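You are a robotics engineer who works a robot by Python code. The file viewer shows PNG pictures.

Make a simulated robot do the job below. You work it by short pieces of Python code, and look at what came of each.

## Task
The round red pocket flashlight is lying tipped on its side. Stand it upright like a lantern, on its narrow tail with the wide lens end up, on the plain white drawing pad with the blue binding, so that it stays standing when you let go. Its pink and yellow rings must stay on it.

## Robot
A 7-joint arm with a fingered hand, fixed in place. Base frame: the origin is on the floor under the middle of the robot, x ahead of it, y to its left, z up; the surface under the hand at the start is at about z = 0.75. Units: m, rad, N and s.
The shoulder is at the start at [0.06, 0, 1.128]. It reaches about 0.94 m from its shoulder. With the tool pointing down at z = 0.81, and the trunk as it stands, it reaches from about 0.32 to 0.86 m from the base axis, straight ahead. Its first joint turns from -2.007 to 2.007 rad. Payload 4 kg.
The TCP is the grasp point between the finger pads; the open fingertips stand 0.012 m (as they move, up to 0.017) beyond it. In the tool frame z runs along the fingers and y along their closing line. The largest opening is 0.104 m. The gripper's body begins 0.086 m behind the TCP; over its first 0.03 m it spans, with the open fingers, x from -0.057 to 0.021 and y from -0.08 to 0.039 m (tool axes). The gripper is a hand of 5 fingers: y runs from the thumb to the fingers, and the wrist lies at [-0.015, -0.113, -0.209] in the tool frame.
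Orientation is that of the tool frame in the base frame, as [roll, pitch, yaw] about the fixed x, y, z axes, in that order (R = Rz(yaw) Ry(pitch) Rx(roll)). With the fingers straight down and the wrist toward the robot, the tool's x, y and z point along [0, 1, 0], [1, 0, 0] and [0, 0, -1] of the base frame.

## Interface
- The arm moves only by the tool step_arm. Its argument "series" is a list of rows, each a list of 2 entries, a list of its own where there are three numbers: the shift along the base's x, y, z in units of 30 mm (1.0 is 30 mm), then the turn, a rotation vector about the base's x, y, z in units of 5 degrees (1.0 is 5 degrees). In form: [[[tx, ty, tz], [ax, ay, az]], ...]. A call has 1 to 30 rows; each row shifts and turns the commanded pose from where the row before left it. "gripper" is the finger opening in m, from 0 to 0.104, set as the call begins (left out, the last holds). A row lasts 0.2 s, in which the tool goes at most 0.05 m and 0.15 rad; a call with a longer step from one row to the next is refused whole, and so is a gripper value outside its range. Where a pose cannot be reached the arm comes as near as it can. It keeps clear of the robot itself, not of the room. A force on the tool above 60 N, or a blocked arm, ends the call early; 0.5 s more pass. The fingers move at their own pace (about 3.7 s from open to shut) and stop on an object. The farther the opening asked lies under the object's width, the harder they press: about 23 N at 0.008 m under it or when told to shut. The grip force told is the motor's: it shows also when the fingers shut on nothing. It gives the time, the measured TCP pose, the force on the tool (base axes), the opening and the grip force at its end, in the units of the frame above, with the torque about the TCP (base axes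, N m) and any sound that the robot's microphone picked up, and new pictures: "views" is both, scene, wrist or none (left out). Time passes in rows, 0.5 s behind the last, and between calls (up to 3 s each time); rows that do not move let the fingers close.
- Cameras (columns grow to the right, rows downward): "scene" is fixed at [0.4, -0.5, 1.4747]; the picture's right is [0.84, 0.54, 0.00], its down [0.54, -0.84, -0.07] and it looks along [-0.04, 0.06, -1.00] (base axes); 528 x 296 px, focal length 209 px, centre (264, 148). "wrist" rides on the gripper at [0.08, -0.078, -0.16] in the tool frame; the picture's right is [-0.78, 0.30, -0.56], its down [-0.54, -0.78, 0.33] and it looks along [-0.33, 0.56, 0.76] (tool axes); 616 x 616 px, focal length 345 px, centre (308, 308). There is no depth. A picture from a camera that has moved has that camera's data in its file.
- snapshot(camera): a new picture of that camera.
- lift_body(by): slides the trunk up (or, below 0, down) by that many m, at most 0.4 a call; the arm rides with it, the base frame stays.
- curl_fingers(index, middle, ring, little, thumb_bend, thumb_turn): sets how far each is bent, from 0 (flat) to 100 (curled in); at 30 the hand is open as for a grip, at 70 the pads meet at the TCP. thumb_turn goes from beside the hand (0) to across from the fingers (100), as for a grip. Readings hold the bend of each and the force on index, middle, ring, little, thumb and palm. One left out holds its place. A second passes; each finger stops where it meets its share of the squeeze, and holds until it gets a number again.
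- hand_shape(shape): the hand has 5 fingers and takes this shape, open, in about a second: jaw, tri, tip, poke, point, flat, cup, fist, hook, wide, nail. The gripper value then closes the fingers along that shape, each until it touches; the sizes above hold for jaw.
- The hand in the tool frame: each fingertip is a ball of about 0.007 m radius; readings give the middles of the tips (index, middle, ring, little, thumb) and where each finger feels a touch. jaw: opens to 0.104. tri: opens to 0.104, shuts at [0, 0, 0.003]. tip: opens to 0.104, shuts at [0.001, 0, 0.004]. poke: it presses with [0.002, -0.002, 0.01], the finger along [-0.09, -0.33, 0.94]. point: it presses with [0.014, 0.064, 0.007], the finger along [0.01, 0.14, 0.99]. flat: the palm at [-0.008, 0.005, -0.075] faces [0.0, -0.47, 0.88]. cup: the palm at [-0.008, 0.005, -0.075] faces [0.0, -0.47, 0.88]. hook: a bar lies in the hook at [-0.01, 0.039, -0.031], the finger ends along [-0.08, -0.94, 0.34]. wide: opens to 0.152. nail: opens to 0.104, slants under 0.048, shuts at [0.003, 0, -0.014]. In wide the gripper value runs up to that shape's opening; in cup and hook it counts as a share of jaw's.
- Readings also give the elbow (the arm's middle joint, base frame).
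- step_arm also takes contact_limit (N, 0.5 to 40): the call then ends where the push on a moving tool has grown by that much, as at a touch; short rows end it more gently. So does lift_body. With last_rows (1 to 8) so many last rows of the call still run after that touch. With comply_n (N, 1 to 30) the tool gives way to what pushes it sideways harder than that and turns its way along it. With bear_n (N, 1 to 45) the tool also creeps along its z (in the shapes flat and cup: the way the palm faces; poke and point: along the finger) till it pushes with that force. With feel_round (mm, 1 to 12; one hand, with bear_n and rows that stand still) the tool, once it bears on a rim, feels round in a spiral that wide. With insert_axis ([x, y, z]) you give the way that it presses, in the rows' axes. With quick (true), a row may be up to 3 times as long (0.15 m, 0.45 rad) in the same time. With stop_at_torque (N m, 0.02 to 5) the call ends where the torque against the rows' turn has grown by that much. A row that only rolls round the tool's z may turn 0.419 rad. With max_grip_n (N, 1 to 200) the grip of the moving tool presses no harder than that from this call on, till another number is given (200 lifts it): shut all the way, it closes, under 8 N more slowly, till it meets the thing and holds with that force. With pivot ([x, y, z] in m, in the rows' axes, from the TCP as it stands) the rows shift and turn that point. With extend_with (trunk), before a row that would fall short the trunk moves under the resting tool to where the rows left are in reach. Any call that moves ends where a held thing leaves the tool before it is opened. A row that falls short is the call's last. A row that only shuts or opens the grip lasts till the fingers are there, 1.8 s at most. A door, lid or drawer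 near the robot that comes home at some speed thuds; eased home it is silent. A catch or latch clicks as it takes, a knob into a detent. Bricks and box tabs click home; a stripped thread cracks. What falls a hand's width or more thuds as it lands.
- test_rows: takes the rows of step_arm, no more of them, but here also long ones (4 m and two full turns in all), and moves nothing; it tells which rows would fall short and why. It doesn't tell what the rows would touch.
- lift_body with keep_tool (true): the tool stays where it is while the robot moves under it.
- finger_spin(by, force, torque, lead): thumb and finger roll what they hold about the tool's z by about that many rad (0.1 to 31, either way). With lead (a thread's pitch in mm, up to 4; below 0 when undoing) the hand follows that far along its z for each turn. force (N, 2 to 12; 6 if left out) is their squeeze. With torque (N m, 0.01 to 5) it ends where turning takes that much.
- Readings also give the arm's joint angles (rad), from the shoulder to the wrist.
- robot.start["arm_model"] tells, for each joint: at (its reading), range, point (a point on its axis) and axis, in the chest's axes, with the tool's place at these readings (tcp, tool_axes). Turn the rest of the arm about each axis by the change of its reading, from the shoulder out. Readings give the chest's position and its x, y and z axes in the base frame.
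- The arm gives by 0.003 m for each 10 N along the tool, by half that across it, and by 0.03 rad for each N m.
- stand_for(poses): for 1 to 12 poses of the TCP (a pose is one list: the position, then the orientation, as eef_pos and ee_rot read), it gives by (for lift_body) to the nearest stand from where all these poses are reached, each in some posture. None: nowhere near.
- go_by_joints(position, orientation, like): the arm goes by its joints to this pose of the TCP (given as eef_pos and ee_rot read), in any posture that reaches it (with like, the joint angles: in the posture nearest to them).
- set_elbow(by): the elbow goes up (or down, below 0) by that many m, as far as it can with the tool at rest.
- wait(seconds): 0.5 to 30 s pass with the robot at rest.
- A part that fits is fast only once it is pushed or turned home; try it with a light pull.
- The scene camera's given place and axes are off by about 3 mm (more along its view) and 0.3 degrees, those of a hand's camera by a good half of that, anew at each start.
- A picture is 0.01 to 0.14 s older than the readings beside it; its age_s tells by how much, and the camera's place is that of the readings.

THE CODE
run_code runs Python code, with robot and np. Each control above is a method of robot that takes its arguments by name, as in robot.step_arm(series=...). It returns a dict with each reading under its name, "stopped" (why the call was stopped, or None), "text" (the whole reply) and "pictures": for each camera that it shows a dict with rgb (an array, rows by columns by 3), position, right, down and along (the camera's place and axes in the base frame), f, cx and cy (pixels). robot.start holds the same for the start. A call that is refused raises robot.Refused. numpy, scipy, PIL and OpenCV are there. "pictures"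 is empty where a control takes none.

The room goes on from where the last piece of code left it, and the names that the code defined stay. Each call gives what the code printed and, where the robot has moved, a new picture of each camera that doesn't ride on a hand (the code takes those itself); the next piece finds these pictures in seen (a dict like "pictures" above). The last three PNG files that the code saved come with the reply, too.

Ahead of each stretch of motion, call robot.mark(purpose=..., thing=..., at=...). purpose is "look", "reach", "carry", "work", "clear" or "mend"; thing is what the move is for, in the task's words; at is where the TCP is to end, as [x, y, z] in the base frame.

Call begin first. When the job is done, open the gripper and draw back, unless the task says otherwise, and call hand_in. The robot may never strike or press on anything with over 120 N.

Request:
begin()

```text
The code runs in /workdir/runs/start0.
time: 0.0
eef_pos: [0.1556, -0.454, 0.9873]
ee_rot: [-3.14, -0.003, 1.571]
contact_force: [0.4, 0.1, -0.3]
moment: [0.02, 0.03, -0.01]
width: 0.1035
grip_force: 0.1
shape: jaw
bend: [30.0, 30.0, 30.0, 30.0, 30.0, 97.0]
finger forces: [0.0, 0.1, 0.0, 0.0, 0.1, 0.1]
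fingertips: [[0.0062, 0.0576, 0.0031], [-0.0113, 0.0588, 0.0039], [-0.0284, 0.0595, 0.0008], [-0.0427, 0.0566, -0.0189], [0.0004, -0.0594, 0.0021]]
joint angles: [1.183, 0.679, -0.59, 1.651, -2.068, -1.276, 0.918]
elbow: [0.1429, -0.2025, 1.3979]
trunk travel left (down, up): [-0.708, 0.282]
chest position: [-0.0006, -0.0017, 1.1279]
chest axes: [[1.0, 0.0002, -0.0003], [-0.0002, 1.0, 0.001], [0.0003, -0.001, 1.0]]
at 0 s; pictures: scene
```

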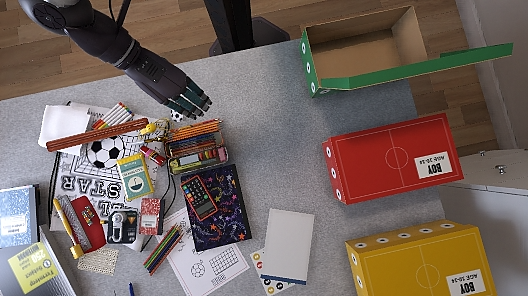

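```python
from PIL import Image
import json
print(robot.start.keys())
print(robot.start['arm_model'])
s=robot.snapshot(camera='scene'); w=robot.snapshot(camera='wrist')
S=s['pictures']['scene']; W=w['pictures']['wrist']
for k,v in S.items():
    if k!='rgb': print(k,v)
for k,v in W.items():
    if k!='rgb': print(k,v)
Image.fromarray(S['rgb']).resize((528*3,296*3),Image.LANCZOS).save('s.png')
Image.fromarray(S['rgb']).crop((100,90,250,230)).resize((150*7,140*7),Image.BICUBIC).save('s2.png')
Image.fromarray(W['rgb']).resize((1232,1232),Image.LANCZOS).save('w.png')
```

```text
dict_keys(['stopped', 'text', 'time', 'eef_pos', 'ee_rot', 'contact_force', 'moment', 'width', 'grip_force', 'shape', 'bend', 'finger forces', 'fingertips', 'joint angles', 'elbow', 'trunk travel left (down, up)', 'chest position', 'chest axes', 'pictures', 'arm_model'])
{'at': [1.18351, 0.67876, -0.58922, 1.65021, -2.06891, -1.27514, 0.91874], 'range': [[-1.95477, 1.95477], [-0.31416, 2.70526], [-2.56563, 2.56563], [0.03491, 2.6529], [-2.86234, 2.86234], [-2.00713, 2.00713], [-3.00197, 3.00197]], 'point': [[0.0597, 0.0011, -0.0999], [0.0597, 0.0012, 0.0001], [0.0846, -0.0598, 0.0819], [0.1426, -0.202, 0.2728], [0.1104, -0.2873, 0.2077], [0.0418, -0.4684, 0.0693], [0.084, -0.4684, 0.0134]], 'axis': [[0.0003, -0.001, -1.0], [0.9259, 0.3777, -0.0001], [0.2369, -0.5806, 0.779], [0.9332, -0.0869, -0.3486], [-0.288, -0.7609, -0.5814], [-0.6346, 0.6064, -0.4792], [0.6021, -0.0008, -0.7984]], 'slides': [False, False, False, False, False, False, False], 'tcp': [0.1554, -0.4536, -0.1399], 'tool_axes': [[0.0001, 1.0, -0.001], [1.0, -0.0001, 0.0004], [0.0004, -0.001, -1.0]]}
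position [ 0.4    -0.5     1.4747]
right [0.8401 0.5424 0.    ]
down [ 0.541 -0.838 -0.071]
along [-0.0385  0.0596 -0.9975]
f 208.7
cx 264.0
cy 148.0
age_s 0.073
position [ 0.0797 -0.3752  1.1487]
right [ 0.2962 -0.7775  0.5548]
down [-0.7765 -0.5342 -0.3341]
along [ 0.5561 -0.3318 -0.7619]
f 344.9
cx 308.0
cy 308.0
age_s 0.026
at 0 s; pictures: s.png, s2.png, w.png
```

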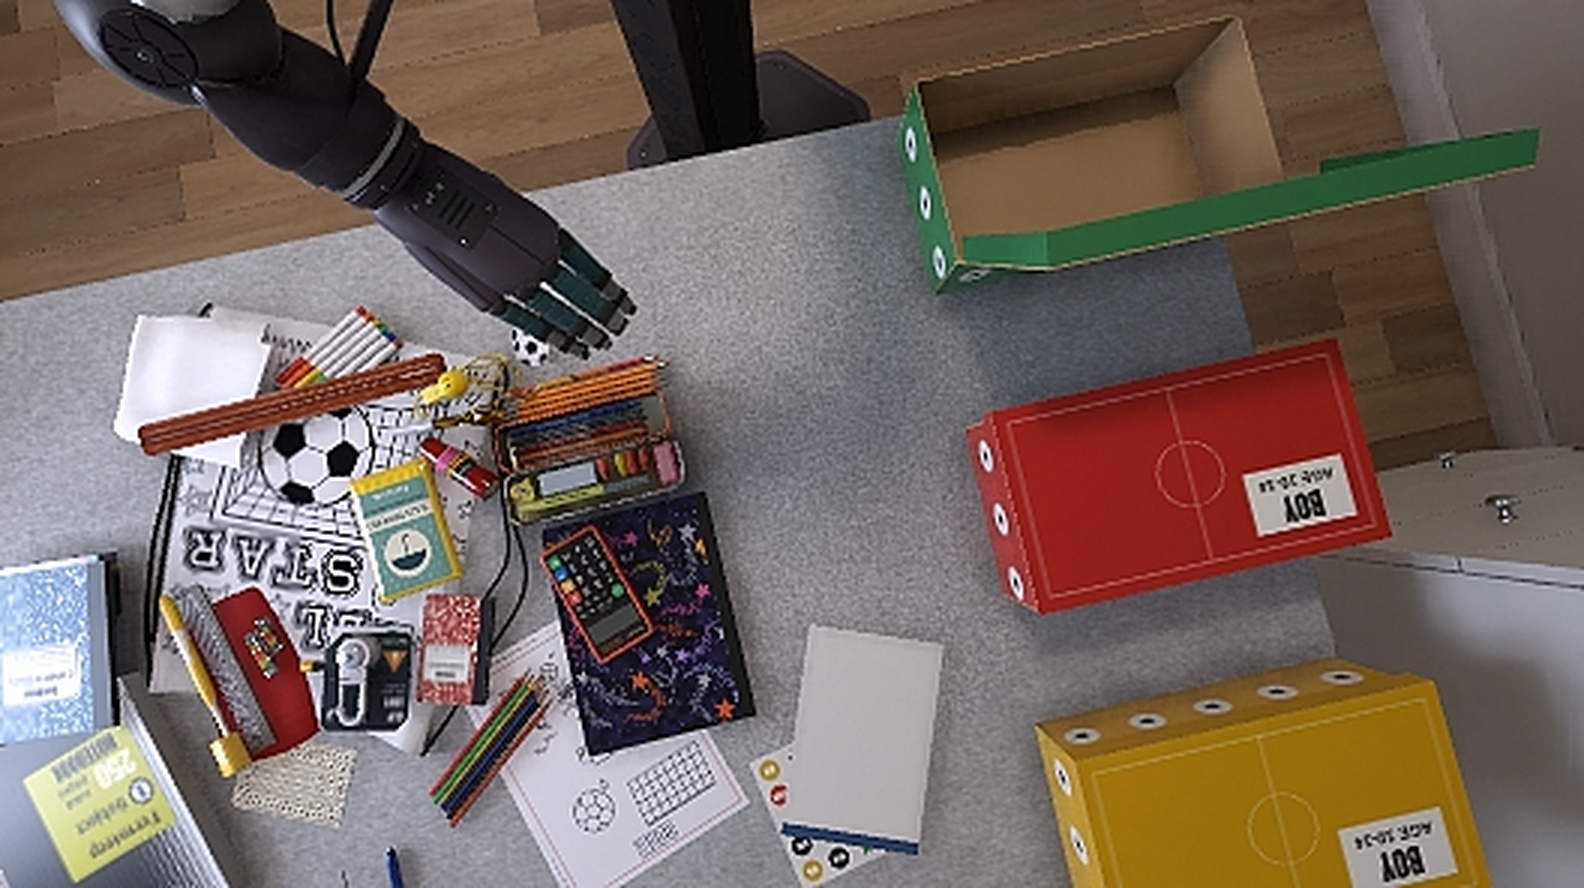

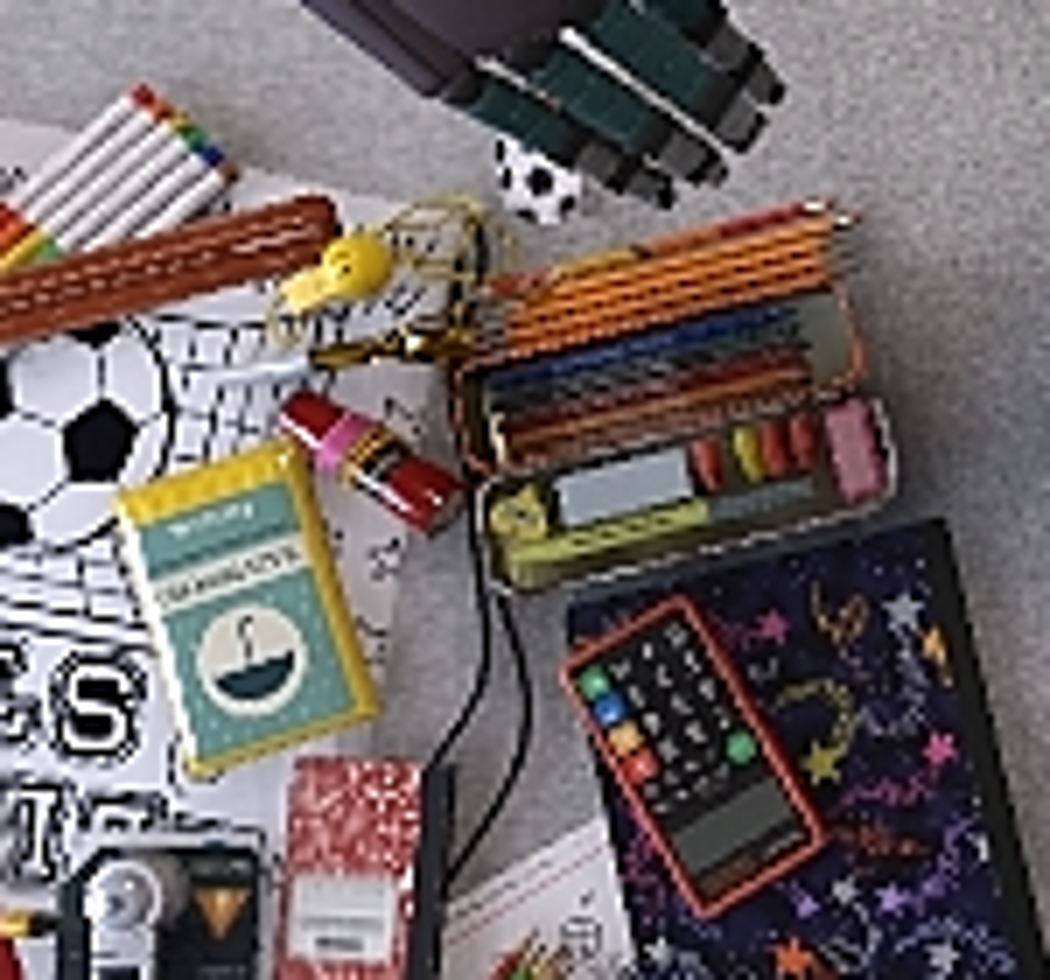

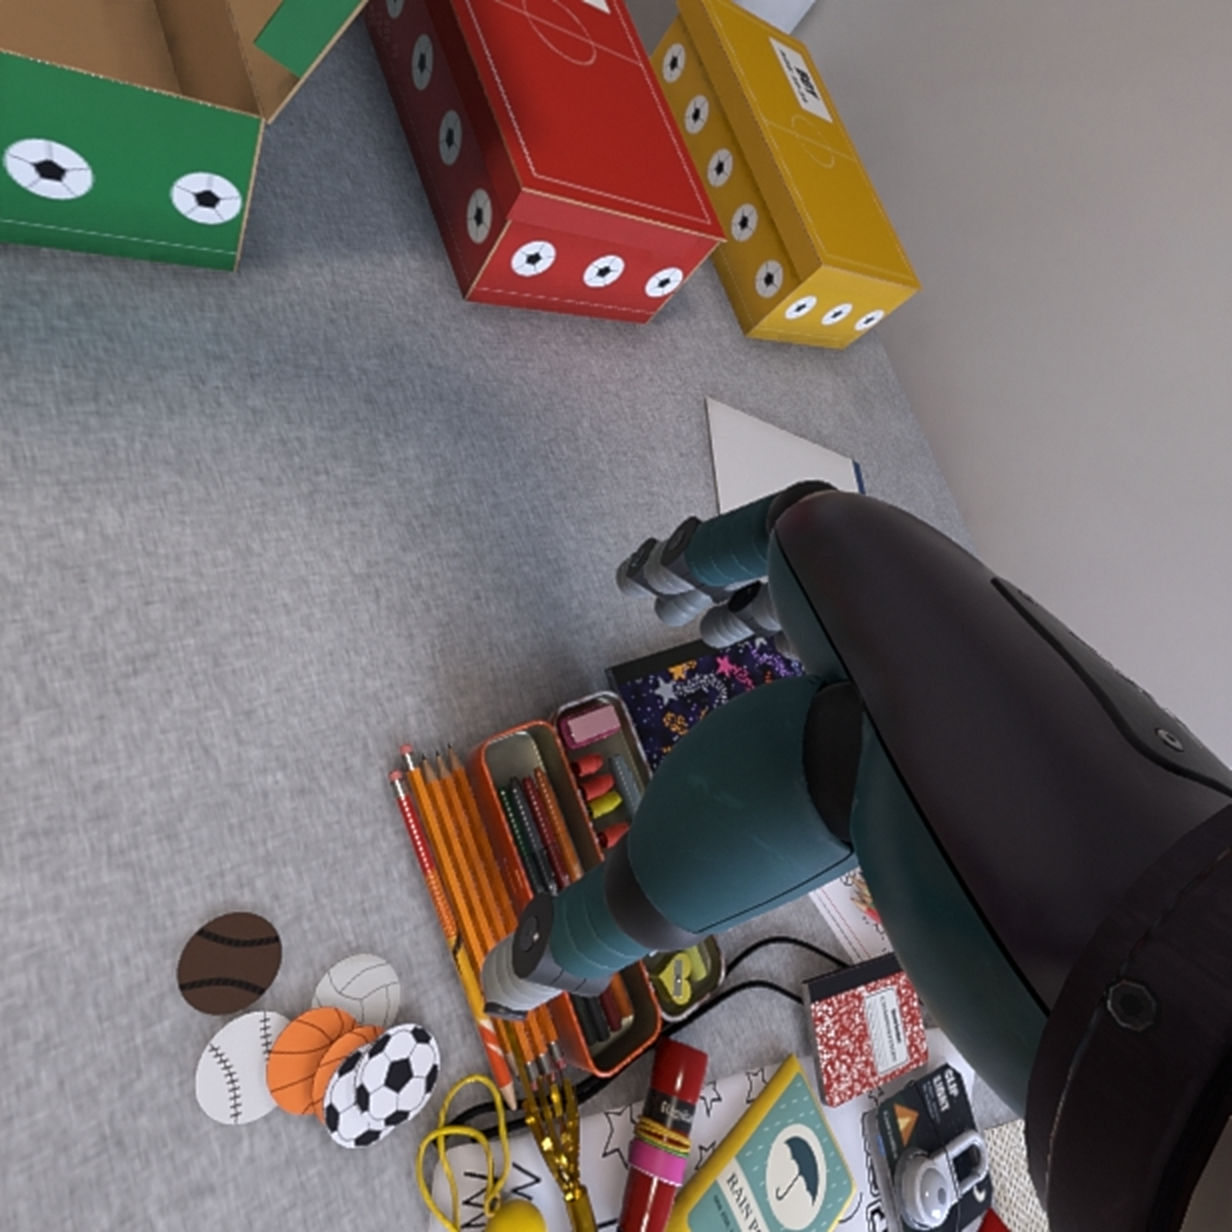

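```python
def ray(P,u,v):
    d=np.array(P['along'])+np.array(P['right'])*(u-P['cx'])/P['f']+np.array(P['down'])*(v-P['cy'])/P['f']
    return np.array(P['position']),d/np.linalg.norm(d)
def onz(P,u,v,z):
    o,d=ray(P,u,v); return o+d*(z-o[2])/d[2]
def proj(P,p):
    q=np.array(p)-np.array(P['position']); z=q@np.array(P['along'])
    return np.array([P['cx']+P['f']*(q@np.array(P['right']))/z,P['cy']+P['f']*(q@np.array(P['down']))/z])
def tri(rays):
    A=np.zeros((3,3));b=np.zeros(3)
    for o,d in rays:
        M=np.eye(3)-np.outer(d,d);A+=M;b+=M@o
    p=np.linalg.solve(A,b)
    return p,[float(np.linalg.norm(np.cross(p-o,d))) for o,d in rays]
def avg(cam,n=6):
    ps=[robot.snapshot(camera=cam)['pictures'][cam] for _ in range(n)]
    P=dict(ps[-1]);P['rgb']=np.mean([p['rgb'].astype(float) for p in ps],0).round().astype(np.uint8);return P
def crop(P,box,k,name):
    im=Image.fromarray(P['rgb']).crop(box); im.resize((im.width*k,im.height*k),Image.BICUBIC).save(name)
S0=avg('scene');W0=avg('wrist')
crop(S0,(125,130,185,180),18,'a.png')
crop(W0,(270,496,390,616),9,'b.png')
crop(S0,(240,196,330,296),10,'c.png')
np.set_printoptions(precision=4,suppress=True)
```

```text
at 0 s; pictures: a.png, b.png, c.png
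```

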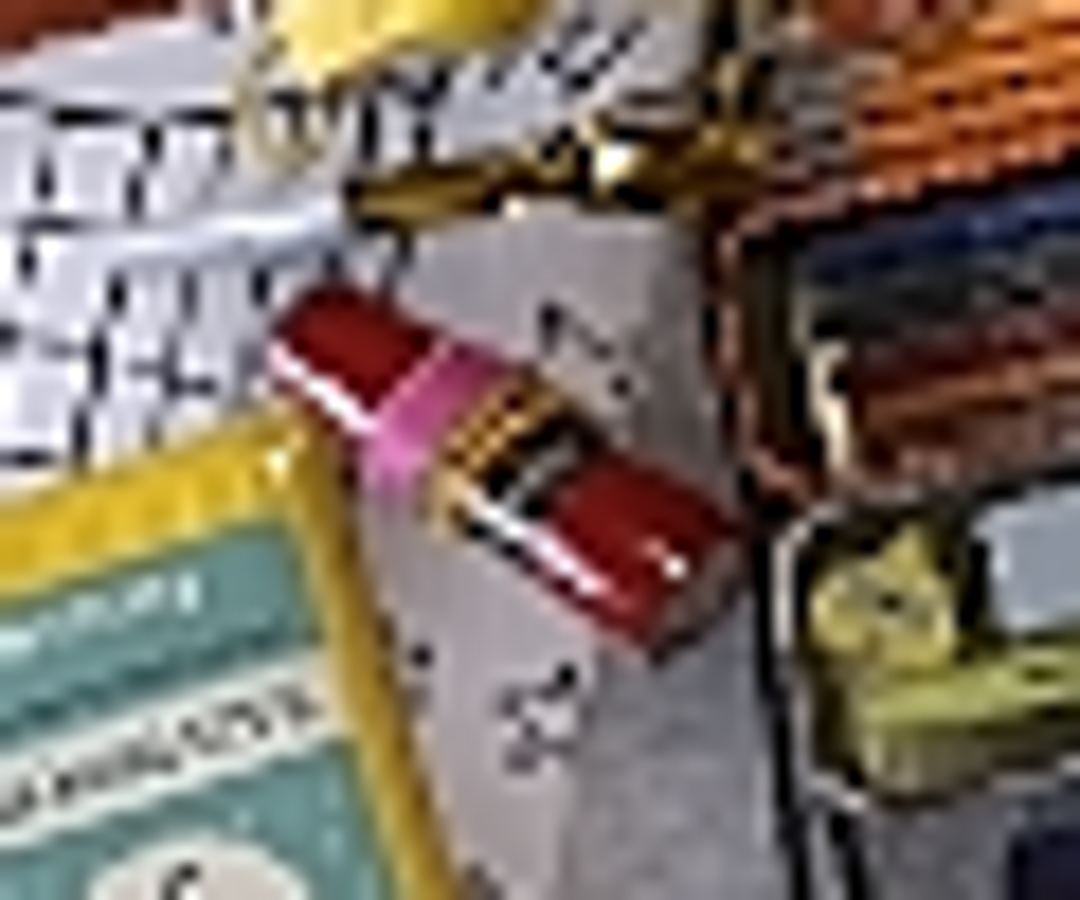

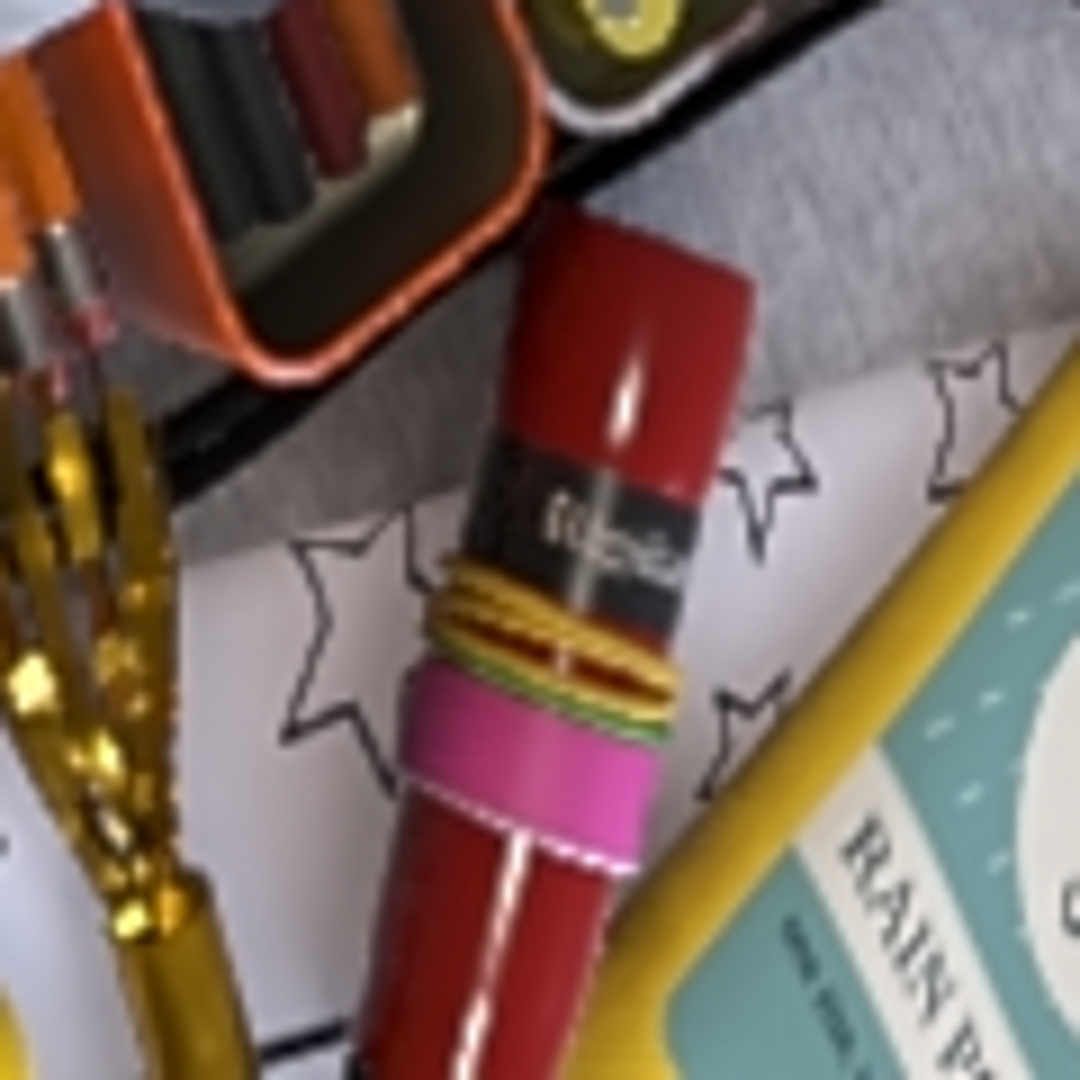

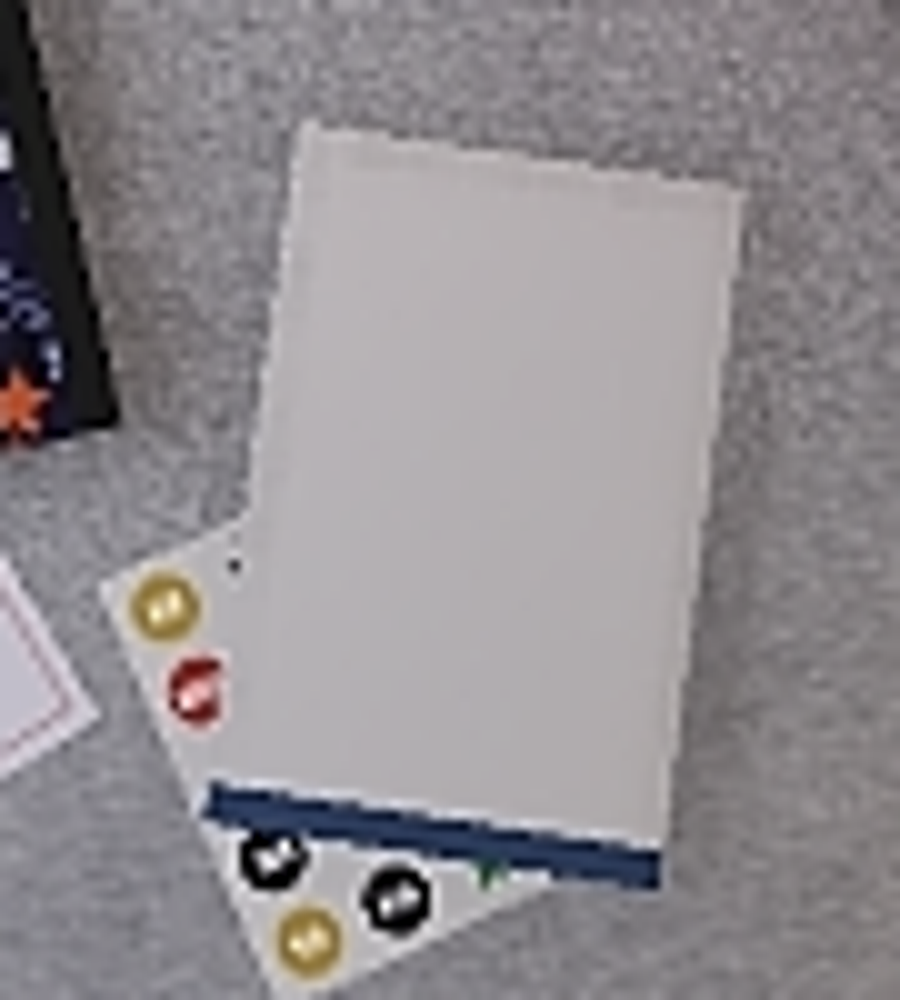

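```python
sa=lambda x,y:(125+x/18,130+y/18)
wb=lambda x,y:(270+x/9,496+y/9)
sc=lambda x,y:(240+x/10,196+y/10)
print('pink',tri([ray(S0,*sa(435,420)),ray(W0,*wb(530,760))]))
print('head',tri([ray(S0,*sa(695,590)),ray(W0,*wb(645,250))]))
print('poncho corner',tri([ray(S0,*sa(272,520)),ray(W0,*wb(668,1005))]))
print('pad corner',tri([ray(S0,*sc(745,190)),ray(W0,707/2,397/2)]))
print('pad blue',tri([ray(S0,*sc(662,851)),ray(W0,853/2,461/2)]))
print('star',tri([ray(S0,*sa(540,720)),ray(W0,*wb(755,470))]))
s2=lambda x,y:(100+x/7,90+y/7)
print('poncho c2',tri([ray(S0,*s2(378,715)),ray(W0,794/2,1055/2)]))
print('eraser',tri([ray(S0,*s2(853,450)),ray(W0,591/2,724/2)]))
print('ball',tri([ray(S0,*s2(541,181)),ray(W0,396/2,1070/2)]))
print('sharpener',tri([ray(S0,*s2(523,513)),ray(W0,678/2,978/2)]))
print('mini notebook',tri([ray(S0,*s2(293,759)),ray(W0,826/2,1107/2)]))
for z in (0.765,0.77):
  print(z)
  for n,p in dict(tail=(300,325),pink=(435,420),head=(695,590),hl=(650,660),hr=(742,520),pl=(372,495),pr=(490,355)).items(): print(n,onz(S0,*sa(*p),z))
  for n,p in dict(hl=(530,215),hr=(757,280),bl=(490,450),br=(703,510),pl=(400,720),pr=(655,810),tl=(360,1000),tr=(580,1040)).items(): print('w',n,onz(W0,*wb(*p),z))
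for p in [(303,122),(745,190),(660,888),(203,818)]: print('pad',onz(S0,*sc(*p),0.76))
```

```text
pink (array([ 0.0625, -0.6797,  0.7755]), [0.003482144869945428, 0.0034821448699454537])
head (array([ 0.119 , -0.6808,  0.7736]), [0.0020888012210991307, 0.0020888012210991762])
poncho corner (array([ 0.044 , -0.7139,  0.7685]), [0.0030960802192522233, 0.0030960802192521227])
pad corner (array([ 0.637 , -0.5526,  0.7624]), [0.0020501515986369695, 0.0020501515986369257])
pad blue (array([ 0.7253, -0.748 ,  0.7636]), [0.0011357462971841265, 0.0011357462971841338])
star (array([ 0.1015, -0.7214,  0.7563]), [0.0022414526271207266, 0.002241452627120807])
poncho c2 (array([ 0.1431, -0.7829,  0.7618]), [0.0016326560342163135, 0.0016326560342162014])
eraser (array([ 0.2674, -0.5502,  0.777 ]), [0.0026197062448333358, 0.002619706244833287])
ball (array([ 0.0612, -0.5241,  0.7598]), [0.0032390459393012833, 0.003239045939301426])
sharpener (array([ 0.1521, -0.6614,  0.778 ]), [0.0013723116629323882, 0.0013723116629324238])
mini notebook (array([ 0.1215, -0.8218,  0.7605]), [0.0030025651443366494, 0.0030025651443367])
0.765
tail [ 0.0224 -0.684   0.765 ]
pink [ 0.0542 -0.6848  0.765 ]
head [ 0.1138 -0.6845  0.765 ]
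hl [ 0.1142 -0.6999  0.765 ]
hr [ 0.1137 -0.6689  0.765 ]
pl [ 0.0524 -0.7029  0.765 ]
pr [ 0.0559 -0.6691  0.765 ]
w hl [ 0.1196 -0.6658  0.765 ]
w hr [ 0.1234 -0.7057  0.765 ]
w bl [ 0.0934 -0.6681  0.765 ]
w br [ 0.096  -0.7042  0.765 ]
w pl [ 0.0639 -0.6641  0.765 ]
w pr [ 0.064 -0.706  0.765]
w tl [ 0.0374 -0.6678  0.765 ]
w tr [ 0.0401 -0.7014  0.765 ]
0.77
tail [ 0.025  -0.6827  0.77  ]
pink [ 0.0566 -0.6835  0.77  ]
head [ 0.1158 -0.6832  0.77  ]
hl [ 0.1162 -0.6985  0.77  ]
hr [ 0.1157 -0.6677  0.77  ]
pl [ 0.0548 -0.7015  0.77  ]
pr [ 0.0583 -0.6679  0.77  ]
w hl [ 0.119 -0.662  0.77 ]
w hr [ 0.1228 -0.7014  0.77  ]
w bl [ 0.0932 -0.6643  0.77  ]
w br [ 0.0958 -0.6999  0.77  ]
w pl [ 0.0641 -0.6604  0.77  ]
w pr [ 0.0642 -0.7017  0.77  ]
w tl [ 0.0379 -0.664   0.77  ]
w tr [ 0.0406 -0.6972  0.77  ]
pad [ 0.5003 -0.6164  0.76  ]
pad [ 0.6371 -0.5548  0.76  ]
pad [ 0.7321 -0.7605  0.76  ]
pad [ 0.5942 -0.8233  0.76  ]
at 0 s; pictures: none, as the robot has not moved
```

```python
import cv2
from scipy.spatial.transform import Rotation as Rot, Slerp
def ortho(P,x0,x1,y0,y1,z,res=0.0002,grid=0.02):
    xs=np.arange(x0,x1,res);ys=np.arange(y1,y0,-res)
    X,Y=np.meshgrid(xs,ys);Q=np.stack([X,Y,np.full_like(X,z)],-1)-np.array(P['position'])
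    d=Q@np.array(P['along']);u=P['cx']+P['f']*(Q@np.array(P['right']))/d-.5;v=P['cy']+P['f']*(Q@np.array(P['down']))/d-.5
    im=cv2.remap(P['rgb'],u.astype('f4'),v.astype('f4'),cv2.INTER_CUBIC)
    if grid:
        for gx in np.arange(np.ceil(x0/grid)*grid,x1,grid):
            c=int(round((gx-x0)/res));cv2.line(im,(c,0),(c,im.shape[0]),(0,255,255),1);cv2.putText(im,'%.2f'%gx,(c+2,14),0,0.45,(0,255,0),1)
        for gy in np.arange(np.ceil(y0/grid)*grid,y1,grid):
            r=int(round((y1-gy)/res));cv2.line(im,(0,r),(im.shape[1],r),(0,255,255),1);cv2.putText(im,'%.2f'%gy,(2,r-2),0,0.45,(0,255,0),1)
    return im
Image.fromarray(ortho(S0,-0.02,0.18,-0.78,-0.58,0.77)).save('a.png')
Image.fromarray(ortho(W0,-0.02,0.18,-0.78,-0.58,0.77)).save('b.png')
def Rg(a,yaw=0):
    a=np.radians(a)
    R=np.array([[np.cos(a),0,-np.sin(a)],[0,-1,0],[-np.sin(a),0,-np.cos(a)]]).T
    return Rot.from_euler('z',yaw,degrees=True)*Rot.from_matrix(R)
def rows_from(poses):
    out=[]
    for (p0,R0),(p1,R1) in zip(poses[:-1],poses[1:]):
        out.append([((np.array(p1)-np.array(p0))/0.03).tolist(),(np.degrees((R1*R0.inv()).as_rotvec())/5).tolist()])
    return out
p0=np.array(robot.start['eef_pos']);R0=Rot.from_euler('xyz',robot.start['ee_rot'])
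for a in (20,):
  RG=Rg(a)
  for yaw in (20,0,-20):
    Rm=Rot.from_euler('z',yaw,degrees=True)*Rot.from_euler('y',-20,degrees=True)*RG
    RF=Rot.from_euler('z',yaw,degrees=True)*Rot.from_euler('y',-90,degrees=True)*RG
    ps=[(p0,R0),([0.1,-0.683,0.85],RG),([0.09,-0.683,0.772],RG),([0.1,-0.683,0.87],RG),([0.62,-0.64,0.80],Rm),([0.58,-0.65,0.825],RF)]
    print(a,yaw,robot.test_rows(series=rows_from(ps))['text'])
```

```text
20 20 would fall short: row 4, 5 (row 4: joint 7 at its end (1 is at the shoulder); short by 0.257 m and 0.244 rad; the last pose is in reach with the trunk moved by -0.1 m; with extend_with the robot looks for a place from which the rows are in reach)
fingertips at the last pose, as now bent (base frame): [[0.604, -0.703, 0.83], [0.6, -0.706, 0.813], [0.591, -0.709, 0.799], [0.569, -0.715, 0.791], [0.562, -0.594, 0.824]]
20 0 would fall short: row 4, 5 (row 4: joint 7 at its end (1 is at the shoulder); short by 0.367 m and 0.244 rad; another posture of the arm reaches the last pose; with extend_with the robot looks for a place from which the rows are in reach)
fingertips at the last pose, as now bent (base frame): [[0.585, -0.709, 0.83], [0.58, -0.71, 0.813], [0.57, -0.71, 0.799], [0.547, -0.708, 0.791], [0.582, -0.592, 0.824]]
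20 -20 would fall short: row 4, 5 (row 4: joint 7 at its end (1 is at the shoulder); short by 0.416 m and 0.401 rad; another posture of the arm reaches the last pose; with extend_with the robot looks for a place from which the rows are in reach)
fingertips at the last pose, as now bent (base frame): [[0.565, -0.707, 0.83], [0.56, -0.706, 0.813], [0.551, -0.703, 0.799], [0.53, -0.693, 0.791], [0.602, -0.596, 0.824]]
at 0 s; pictures: scene, a.png, b.png
```

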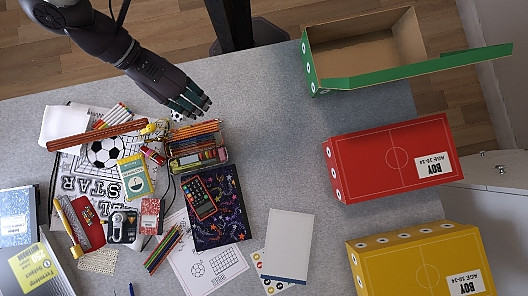

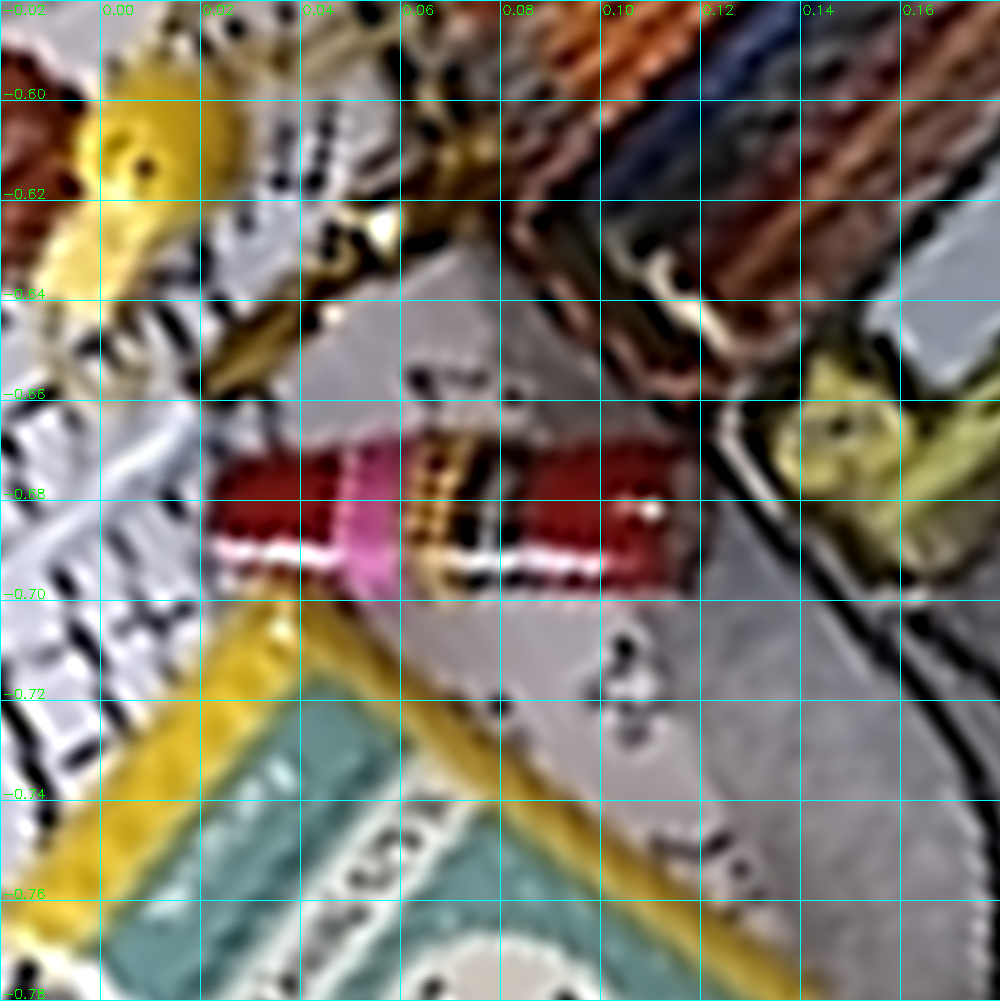

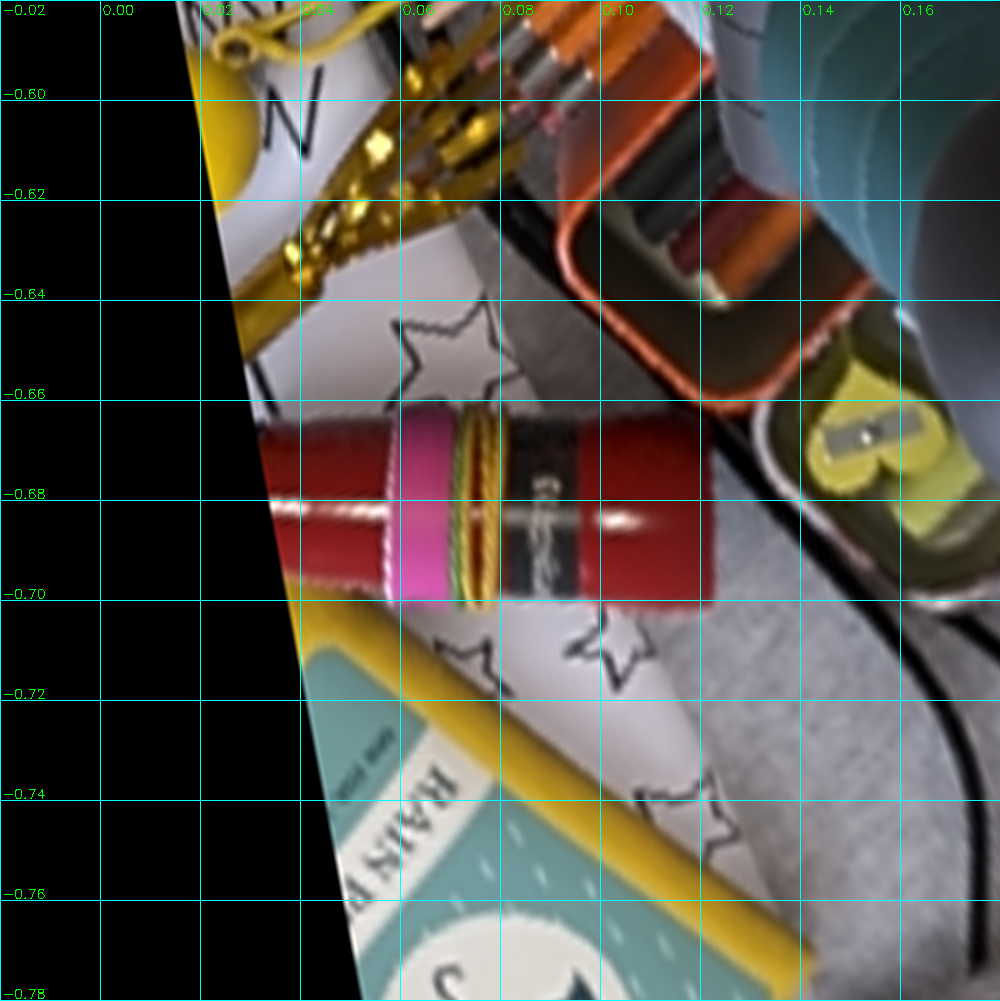

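```python
AM=robot.start['arm_model'];Q0=np.array(AM['at']);RNG=np.array(AM['range']);PT=np.array(AM['point']);AX=np.array(AM['axis']);AX/=np.linalg.norm(AX,axis=1)[:,None]
TCP0=np.array(AM['tcp']);TA0=Rot.from_matrix(np.array(AM['tool_axes']).T).as_matrix()
CH=np.array(robot.start['chest position'])
def rod(a,t):
    K=np.array([[0,-a[2],a[1]],[a[2],0,-a[0]],[-a[1],a[0],0]]);return np.eye(3)+np.sin(t)*K+(1-np.cos(t))*K@K
def fk(q,dz=0):
    R=np.eye(3);t=np.zeros(3);pts=[];axs=[]
    for i in range(7):
        pts.append(R@PT[i]+t);axs.append(R@AX[i])
        Ri=rod(AX[i],q[i]-Q0[i]);ti=PT[i]-Ri@PT[i]
        t=R@ti+t;R=R@Ri
    o=CH+[0,0,dz]
    return R@TCP0+t+o,R@TA0,np.array(pts)+o,np.array(axs)
def ik(p,R,q,dz=0,it=60,lim=True):
    q=np.array(q,float);Rm=R.as_matrix()
    for _ in range(it):
        P,Rc,pts,axs=fk(q,dz)
        e=np.r_[p-P,0.3*Rot.from_matrix(Rm@Rc.T).as_rotvec()]
        if np.linalg.norm(e)<1e-5:break
        J=np.vstack([np.cross(axs,P-pts).T,0.3*axs.T])
        dq=J.T@np.linalg.solve(J@J.T+1e-5*np.eye(6),e)
        m=np.abs(dq).max()
        if m>0.3:dq*=0.3/m
        q=q+dq
        if lim:q=np.clip(q,RNG[:,0],RNG[:,1])
    return q,np.linalg.norm(e)
rng=np.random.default_rng(0)
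def sols(p,R,dz=0,n=60):
    out=[]
    for _ in range(n):
        q,e=ik(np.array(p),R,rng.uniform(RNG[:,0],RNG[:,1]),dz)
        if e<1e-4 and all(np.abs(q-o).max()>0.3 for o in out):out.append(q)
    return sorted(out,key=lambda q:(q[5]>0,q[2]))
np.set_printoptions(precision=3,suppress=True,linewidth=160)
RG=Rg(20)
print('grasp')
for q in sols([0.088,-0.683,0.772],RG): print(q,'elbow',fk(q)[2][3])
for yaw in (20,0,-20,-40):
  for dz in (0,):
    RF=Rot.from_euler('z',yaw,degrees=True)*Rot.from_euler('y',-90,degrees=True)*RG
    print('final',yaw,dz)
    for q in sols([0.6,-0.67,0.825],RF,dz): print(q,'elbow',fk(q,dz)[2][3],'wrist',fk(q,dz)[2][5])
```

```text
grasp
[ 0.959  2.203 -2.183  1.105 -0.891 -1.015  2.837] elbow [ 0.221 -0.232  0.921]
[ 0.856  1.989 -1.752  1.105 -1.178 -0.816  2.688] elbow [ 0.269 -0.242  0.986]
[ 0.862  1.739 -1.342  1.105 -1.523 -0.571  2.603] elbow [ 0.284 -0.263  1.07 ]
[ 0.943  1.546 -1.006  1.105 -1.929 -0.365  2.674] elbow [ 0.265 -0.284  1.137]
[ 1.046  1.424 -0.736  1.105 -2.504 -0.235  3.002] elbow [ 0.232 -0.3    1.18 ]
[ 1.437  1.281  0.032  1.106  1.834 -0.403 -1.972] elbow [ 0.104 -0.333  1.228]
[ 1.813  1.442  0.781  1.106  1.196 -0.803 -2.011] elbow [-0.024 -0.337  1.173]
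[ 1.938  1.621  1.144  1.106  0.924 -0.994 -2.147] elbow [-0.066 -0.327  1.111]
[ 1.092  2.309 -2.508  1.106  2.435  1.121 -0.187] elbow [ 0.178 -0.231  0.893]
[ 0.853  1.972 -1.722  1.106  1.941  0.8   -0.463] elbow [ 0.271 -0.243  0.991]
[ 0.945  1.543 -1.     1.106  1.203  0.361 -0.464] elbow [ 0.264 -0.284  1.138]
[ 1.163  1.343 -0.487  1.106 -0.214  0.204  0.498] elbow [ 0.194 -0.313  1.207]
[ 1.251  1.307 -0.315  1.106 -0.727  0.247  0.871] elbow [ 0.165 -0.321  1.22 ]
[ 1.407  1.281 -0.024  1.106 -1.239  0.375  1.147] elbow [ 0.114 -0.331  1.228]
[ 1.659  1.334  0.451  1.106 -1.696  0.623  1.201] elbow [ 0.029 -0.339  1.21 ]
[ 1.873  1.511  0.936  1.106 -2.06   0.886  1.079] elbow [-0.045 -0.334  1.149]
final 20 0
final 0 0
[ 0.916  1.974 -1.947  0.215  0.471 -0.433  2.772] elbow [ 0.255 -0.256  0.991] wrist [ 0.398 -0.557  0.883]
[ 0.908  1.936 -1.589  0.215  0.194 -0.445  2.687] elbow [ 0.26  -0.258  1.003] wrist [ 0.398 -0.557  0.882]
[ 0.914  1.901 -1.262  0.215 -0.061 -0.448  2.605] elbow [ 0.261 -0.263  1.015] wrist [ 0.398 -0.557  0.882]
[ 0.957  1.845 -0.618  0.215 -0.576 -0.426  2.448] elbow [ 0.253 -0.276  1.034] wrist [ 0.398 -0.557  0.882]
[ 0.988  1.83  -0.312  0.215 -0.831 -0.404  2.384] elbow [ 0.245 -0.283  1.039] wrist [ 0.398 -0.557  0.882]
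[ 1.038  1.825  0.127  0.215 -1.221 -0.362  2.316] elbow [ 0.231 -0.292  1.04 ] wrist [ 0.398 -0.557  0.882]
[ 1.073  1.836  0.452  0.215 -1.535 -0.327  2.296] elbow [ 0.22  -0.297  1.037] wrist [ 0.398 -0.557  0.882]
[ 1.106  1.858  0.804  0.216 -1.915 -0.289  2.316] elbow [ 0.21  -0.301  1.029] wrist [ 0.398 -0.557  0.882]
[ 1.125  1.884  1.095  0.216 -2.269 -0.261  2.374] elbow [ 0.203 -0.301  1.02 ] wrist [ 0.398 -0.557  0.882]
[ 1.138  1.93   1.528  0.216 -2.862 -0.235  2.536] elbow [ 0.197 -0.298  1.005] wrist [ 0.398 -0.557  0.882]
[ 1.131  1.971  1.916  0.216  2.862 -0.235  2.714] elbow [ 0.196 -0.292  0.992] wrist [ 0.398 -0.557  0.882]
[ 0.951  2.017 -2.463  0.216 -2.264  0.399 -0.265] elbow [ 0.243 -0.257  0.977] wrist [ 0.398 -0.556  0.883]
[ 0.925  1.991 -2.122  0.216 -2.534  0.424 -0.331] elbow [ 0.252 -0.256  0.986] wrist [ 0.398 -0.556  0.883]
[ 0.908  1.948 -1.699  0.217 -2.862  0.443 -0.428] elbow [ 0.259 -0.257  0.999] wrist [ 0.398 -0.556  0.883]
[ 0.927  1.874 -0.985  0.217  2.862  0.443 -0.607] elbow [ 0.26  -0.268  1.024] wrist [ 0.398 -0.556  0.883]
[ 0.995  1.827 -0.244  0.217  2.254  0.398 -0.772] elbow [ 0.243 -0.285  1.04 ] wrist [ 0.398 -0.556  0.883]
[ 1.075  1.836  0.47   0.217  1.59   0.325 -0.848] elbow [ 0.22  -0.298  1.037] wrist [ 0.398 -0.556  0.883]
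[ 1.112  1.865  0.884  0.217  1.135  0.28  -0.816] elbow [ 0.207 -0.301  1.027] wrist [ 0.398 -0.556  0.883]
[ 1.138  1.925  1.486  0.217  0.341  0.236 -0.626] elbow [ 0.197 -0.299  1.007] wrist [ 0.398 -0.556  0.883]
[ 1.134  1.965  1.854  0.217 -0.192  0.233 -0.455] elbow [ 0.196 -0.293  0.994] wrist [ 0.398 -0.556  0.883]
[ 1.093  2.019  2.494  0.217 -1.028  0.271 -0.235] elbow [ 0.204 -0.281  0.976] wrist [ 0.398 -0.556  0.883]
final -20 0
[ 0.725  2.158 -2.467  0.531 -0.361 -0.131 -1.985] elbow [ 0.277 -0.194  0.934] wrist [ 0.449 -0.494  0.883]
[ 0.689  2.129 -2.291  0.531 -0.19  -0.119 -2.314] elbow [ 0.288 -0.189  0.943] wrist [ 0.449 -0.494  0.883]
[ 0.64   2.061 -1.969  0.531  0.197 -0.12  -3.002] elbow [ 0.307 -0.185  0.964] wrist [ 0.449 -0.494  0.883]
[ 0.7    1.763 -0.795  0.531  0.563 -0.279  1.703] elbow [ 0.322 -0.222  1.062] wrist [ 0.449 -0.494  0.882]
[ 0.847  1.684 -0.197  0.531  0.394 -0.358  1.229] elbow [ 0.289 -0.261  1.089] wrist [ 0.449 -0.494  0.882]
[ 0.99   1.692  0.317  0.531  0.208 -0.401  0.86 ] elbow [ 0.25  -0.291  1.086] wrist [ 0.449 -0.494  0.882]
[ 1.069  1.733  0.632  0.531  0.085 -0.414  0.638] elbow [ 0.225 -0.304  1.072] wrist [ 0.449 -0.494  0.882]
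[ 1.181  2.014  1.783  0.531 -0.353 -0.37  -0.163] elbow [ 0.179 -0.293  0.978] wrist [ 0.449 -0.494  0.882]
[ 1.056  2.172  2.566  0.531 -0.559 -0.283 -0.705] elbow [ 0.201 -0.252  0.93 ] wrist [ 0.449 -0.494  0.883]
[ 0.706  2.144 -2.376  0.531  2.862  0.124  0.994] elbow [ 0.283 -0.191  0.938] wrist [ 0.449 -0.494  0.882]
[ 0.632  2.043 -1.895  0.531 -2.862  0.124 -0.015] elbow [ 0.311 -0.185  0.969] wrist [ 0.449 -0.494  0.882]
[ 0.617  1.963 -1.588  0.531 -2.625  0.157 -0.558] elbow [ 0.323 -0.188  0.995] wrist [ 0.449 -0.494  0.883]
[ 0.626  1.887 -1.31   0.531 -2.543  0.198 -0.926] elbow [ 0.329 -0.196  1.019] wrist [ 0.449 -0.494  0.883]
[ 0.705  1.757 -0.769  0.531 -2.583  0.283 -1.461] elbow [ 0.321 -0.223  1.063] wrist [ 0.449 -0.494  0.883]
[ 0.847  1.683 -0.195  0.531 -2.748  0.358 -1.914] elbow [ 0.289 -0.261  1.089] wrist [ 0.449 -0.494  0.883]
[1.183 2.005 1.748 0.532 2.8   0.373 3.002] elbow [ 0.179 -0.295  0.981] wrist [ 0.449 -0.494  0.883]
[1.13  2.114 2.212 0.531 2.661 0.325 2.684] elbow [ 0.187 -0.272  0.947] wrist [ 0.449 -0.494  0.882]
[1.056 2.172 2.566 0.531 2.583 0.282 2.437] elbow [ 0.201 -0.252  0.93 ] wrist [ 0.449 -0.494  0.882]
final -40 0
[ 0.68   2.078 -2.566  0.336 -1.899 -0.496 -0.269] elbow [ 0.297 -0.193  0.958] wrist [ 0.518 -0.453  0.883]
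[ 0.622  2.024 -2.093  0.336 -2.429 -0.433 -0.175] elbow [ 0.315 -0.184  0.975] wrist [ 0.518 -0.453  0.882]
[ 0.601  1.972 -1.759  0.337 -2.862 -0.407 -0.057] elbow [ 0.325 -0.183  0.991] wrist [ 0.518 -0.453  0.882]
[ 0.602  1.905 -1.358  0.337  2.862 -0.407  0.115] elbow [ 0.332 -0.188  1.014] wrist [ 0.518 -0.453  0.882]
[ 0.675  1.799 -0.613  0.337  1.906 -0.495  0.327] elbow [ 0.325 -0.214  1.049] wrist [ 0.518 -0.453  0.882]
[ 0.774  1.767 -0.023  0.337  1.29  -0.597  0.332] elbow [ 0.305 -0.241  1.06 ] wrist [ 0.518 -0.453  0.882]
[ 0.862  1.787  0.485  0.337  0.823 -0.674  0.259] elbow [ 0.282 -0.26   1.053] wrist [ 0.518 -0.453  0.882]
[ 0.938  1.861  1.089  0.337  0.305 -0.73   0.122] elbow [ 0.258 -0.271  1.028] wrist [ 0.518 -0.453  0.882]
[ 0.958  1.945  1.596  0.337 -0.114 -0.738 -0.006] elbow [ 0.246 -0.267  1.   ] wrist [ 0.518 -0.453  0.882]
[ 0.918  2.045  2.253  0.337 -0.64  -0.699 -0.158] elbow [ 0.248 -0.248  0.968] wrist [ 0.518 -0.453  0.883]
[ 0.876  2.078  2.566  0.337 -0.888 -0.664 -0.214] elbow [ 0.255 -0.236  0.958] wrist [ 0.518 -0.453  0.882]
[ 0.643  2.05  -2.293  0.338  0.951  0.457  2.914] elbow [ 0.308 -0.187  0.967] wrist [ 0.518 -0.453  0.883]
[ 0.614  1.87  -1.147  0.338 -0.57   0.422 -2.944] elbow [ 0.333 -0.193  1.025] wrist [ 0.518 -0.453  0.883]
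[ 0.664  1.807 -0.69   0.338 -1.147  0.482 -2.825] elbow [ 0.327 -0.21   1.046] wrist [ 0.518 -0.453  0.883]
[ 0.811  1.769  0.182  0.338 -2.045  0.631 -2.832] elbow [ 0.295 -0.249  1.059] wrist [ 0.518 -0.453  0.883]
at 0 s; pictures: none, as the robot has not moved
```

```python
E=lambda ax,d:Rot.from_euler(ax,d,degrees=True)
def interp(ps,n):
    out=[ps[0]]
    for ((pa,Ra),(pb,Rb)),k in zip(zip(ps[:-1],ps[1:]),n):
        rv=(Rb*Ra.inv()).as_rotvec()
        for i in range(1,k+1):
            out.append((np.array(pa)+(np.array(pb)-np.array(pa))*i/k,Rot.from_rotvec(rv*i/k)*Ra))
    return out
def track(ps,q,show=5):
    for i,(p,R) in enumerate(ps):
        q,e=ik(np.array(p),R,q)
        if i%show==0:print(i,np.array(p),q,'%.4f'%e)
    return q
RG=Rg(15)
for yawm,roll,yaw in ((35,-30,-10),(25,-30,-15)):
    Rm=E('z',yawm)*E('y',-10)*E('x',roll)*RG
    RF=E('z',yaw)*E('y',-90)*RG
    ps=[(p0,R0),([0.088,-0.683,0.88],RG),([0.088,-0.683,0.772],RG),([0.088,-0.683,0.86],RG),([0.61,-0.63,0.82],Rm),([0.585,-0.655,0.825],RF)]
    r=robot.test_rows(series=rows_from(interp(ps,[8,2,2,10,8])));print(r)
    track(interp(ps,[20,5,5,20,20]),Q0)
```

```text
{'stopped': None, 'text': 'every row is in reach\nfingertips at the last pose, as now bent (base frame): [[0.579, -0.713, 0.83], [0.576, -0.713, 0.813], [0.567, -0.712, 0.798], [0.546, -0.706, 0.788], [0.597, -0.597, 0.825]]', 'every row is in reach': '', 'fingertips at the last pose, as now bent (base frame)': [[0.579, -0.713, 0.83], [0.576, -0.713, 0.813], [0.567, -0.712, 0.798], [0.546, -0.706, 0.788], [0.597, -0.597, 0.825]], 'pictures': {}}
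0 [ 0.156 -0.454  0.987] [ 1.18   0.679 -0.589  1.652 -2.071 -1.274  0.922] 0.0000
5 [ 0.139 -0.511  0.96 ] [ 1.165  0.744 -0.623  1.646 -1.893 -1.02   1.105] 0.0000
10 [ 0.122 -0.569  0.934] [ 1.12   0.839 -0.654  1.599 -1.74  -0.745  1.333] 0.0000
15 [ 0.105 -0.626  0.907] [ 1.045  0.999 -0.734  1.472 -1.712 -0.503  1.738] 0.0000
20 [ 0.088 -0.683  0.88 ] [ 0.939  1.31  -1.026  1.216 -1.923 -0.497  2.555] 0.0000
25 [ 0.088 -0.683  0.772] [ 1.001  1.486 -0.91   1.124 -1.832 -0.346  2.522] 0.0000
30 [ 0.088 -0.683  0.86 ] [ 0.95   1.339 -1.001  1.206 -1.903 -0.466  2.545] 0.0000
35 [ 0.218 -0.67   0.85 ] [ 0.811  1.27  -0.819  1.28  -1.74  -0.244  2.361] 0.0000
40 [ 0.349 -0.657  0.84 ] [ 0.678  1.311 -0.749  1.226 -1.128 -0.123  1.822] 0.0000
45 [ 0.48  -0.643  0.83 ] [ 0.499  1.514 -0.948  1.037 -0.829 -0.139  1.83 ] 0.0000
50 [ 0.61 -0.63  0.82] [ 0.509  1.687 -1.019  0.638 -0.73   0.016  1.858] 0.0000
55 [ 0.604 -0.636  0.821] [ 0.508  1.76  -1.233  0.7   -0.386 -0.188  2.069] 0.0000
60 [ 0.597 -0.643  0.823] [ 0.55   1.793 -1.244  0.716 -0.098 -0.329  2.139] 0.0000
65 [ 0.591 -0.649  0.824] [ 0.612  1.811 -1.164  0.691  0.098 -0.442  2.209] 0.0000
70 [ 0.585 -0.655  0.825] [ 0.681  1.836 -1.053  0.625  0.242 -0.531  2.299] 0.0000
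{'stopped': None, 'text': 'would fall short: row 20, 21, 22, 23, 24 (row 20: joint 7 at its end (1 is at the shoulder); short by 0.036 m and 0.052 rad; another posture of the arm reaches the last pose; with extend_with the robot looks for a place from which the rows are in reach)\nfingertips at the last pose, as now bent (base frame): [[0.574, -0.712, 0.83], [0.571, -0.712, 0.813], [0.563, -0.71, 0.798], [0.542, -0.702, 0.788], [0.602, -0.599, 0.825]]', 'would fall short': 'row 20, 21, 22, 23, 24 (row 20: joint 7 at its end (1 is at the shoulder); short by 0.036 m and 0.052 rad; another posture of the arm reaches the last pose; with extend_with the robot looks for a place from which the rows are in reach)', 'fingertips at the last pose, as now bent (base frame)': [[0.574, -0.712, 0.83], [0.571, -0.712, 0.813], [0.563, -0.71, 0.798], [0.542, -0.702, 0.788], [0.602, -0.599, 0.825]], 'pictures': {}}
0 [ 0.156 -0.454  0.987] [ 1.18   0.679 -0.589  1.652 -2.071 -1.274  0.922] 0.0000
5 [ 0.139 -0.511  0.96 ] [ 1.165  0.744 -0.623  1.646 -1.893 -1.02   1.105] 0.0000
10 [ 0.122 -0.569  0.934] [ 1.12   0.839 -0.654  1.599 -1.74  -0.745  1.333] 0.0000
15 [ 0.105 -0.626  0.907] [ 1.045  0.999 -0.734  1.472 -1.712 -0.503  1.738] 0.0000
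20 [ 0.088 -0.683  0.88 ] [ 0.939  1.31  -1.026  1.216 -1.923 -0.497  2.555] 0.0000
25 [ 0.088 -0.683  0.772] [ 1.001  1.486 -0.91   1.124 -1.832 -0.346  2.522] 0.0000
30 [ 0.088 -0.683  0.86 ] [ 0.95   1.339 -1.001  1.206 -1.903 -0.466  2.545] 0.0000
35 [ 0.218 -0.67   0.85 ] [ 0.765  1.315 -0.901  1.27  -1.794 -0.273  2.516] 0.0000
40 [ 0.349 -0.657  0.84 ] [ 0.604  1.376 -0.872  1.202 -1.737 -0.129  2.604] 0.0000
45 [ 0.48  -0.643  0.83 ] [ 0.389  1.731 -1.363  0.986 -1.577 -0.281  3.002] 0.0199
50 [ 0.61 -0.63  0.82] [ 0.559  1.975 -2.293  0.463 -1.573 -0.496  3.002] 0.2986
55 [ 0.604 -0.636  0.821] [ 0.465  1.842 -1.506  0.66  -1.571 -0.161  3.002] 0.1784
60 [ 0.597 -0.643  0.823] [ 0.483  1.937 -1.642  0.723 -0.481 -0.217  3.001] 0.0000
65 [ 0.591 -0.649  0.824] [ 0.538  2.056 -1.841  0.724  0.09  -0.284  2.995] 0.0000
70 [ 0.585 -0.655  0.825] [ 0.61   2.136 -1.973  0.665  0.652 -0.3    2.915] 0.0000
at 0 s; pictures: scene
```

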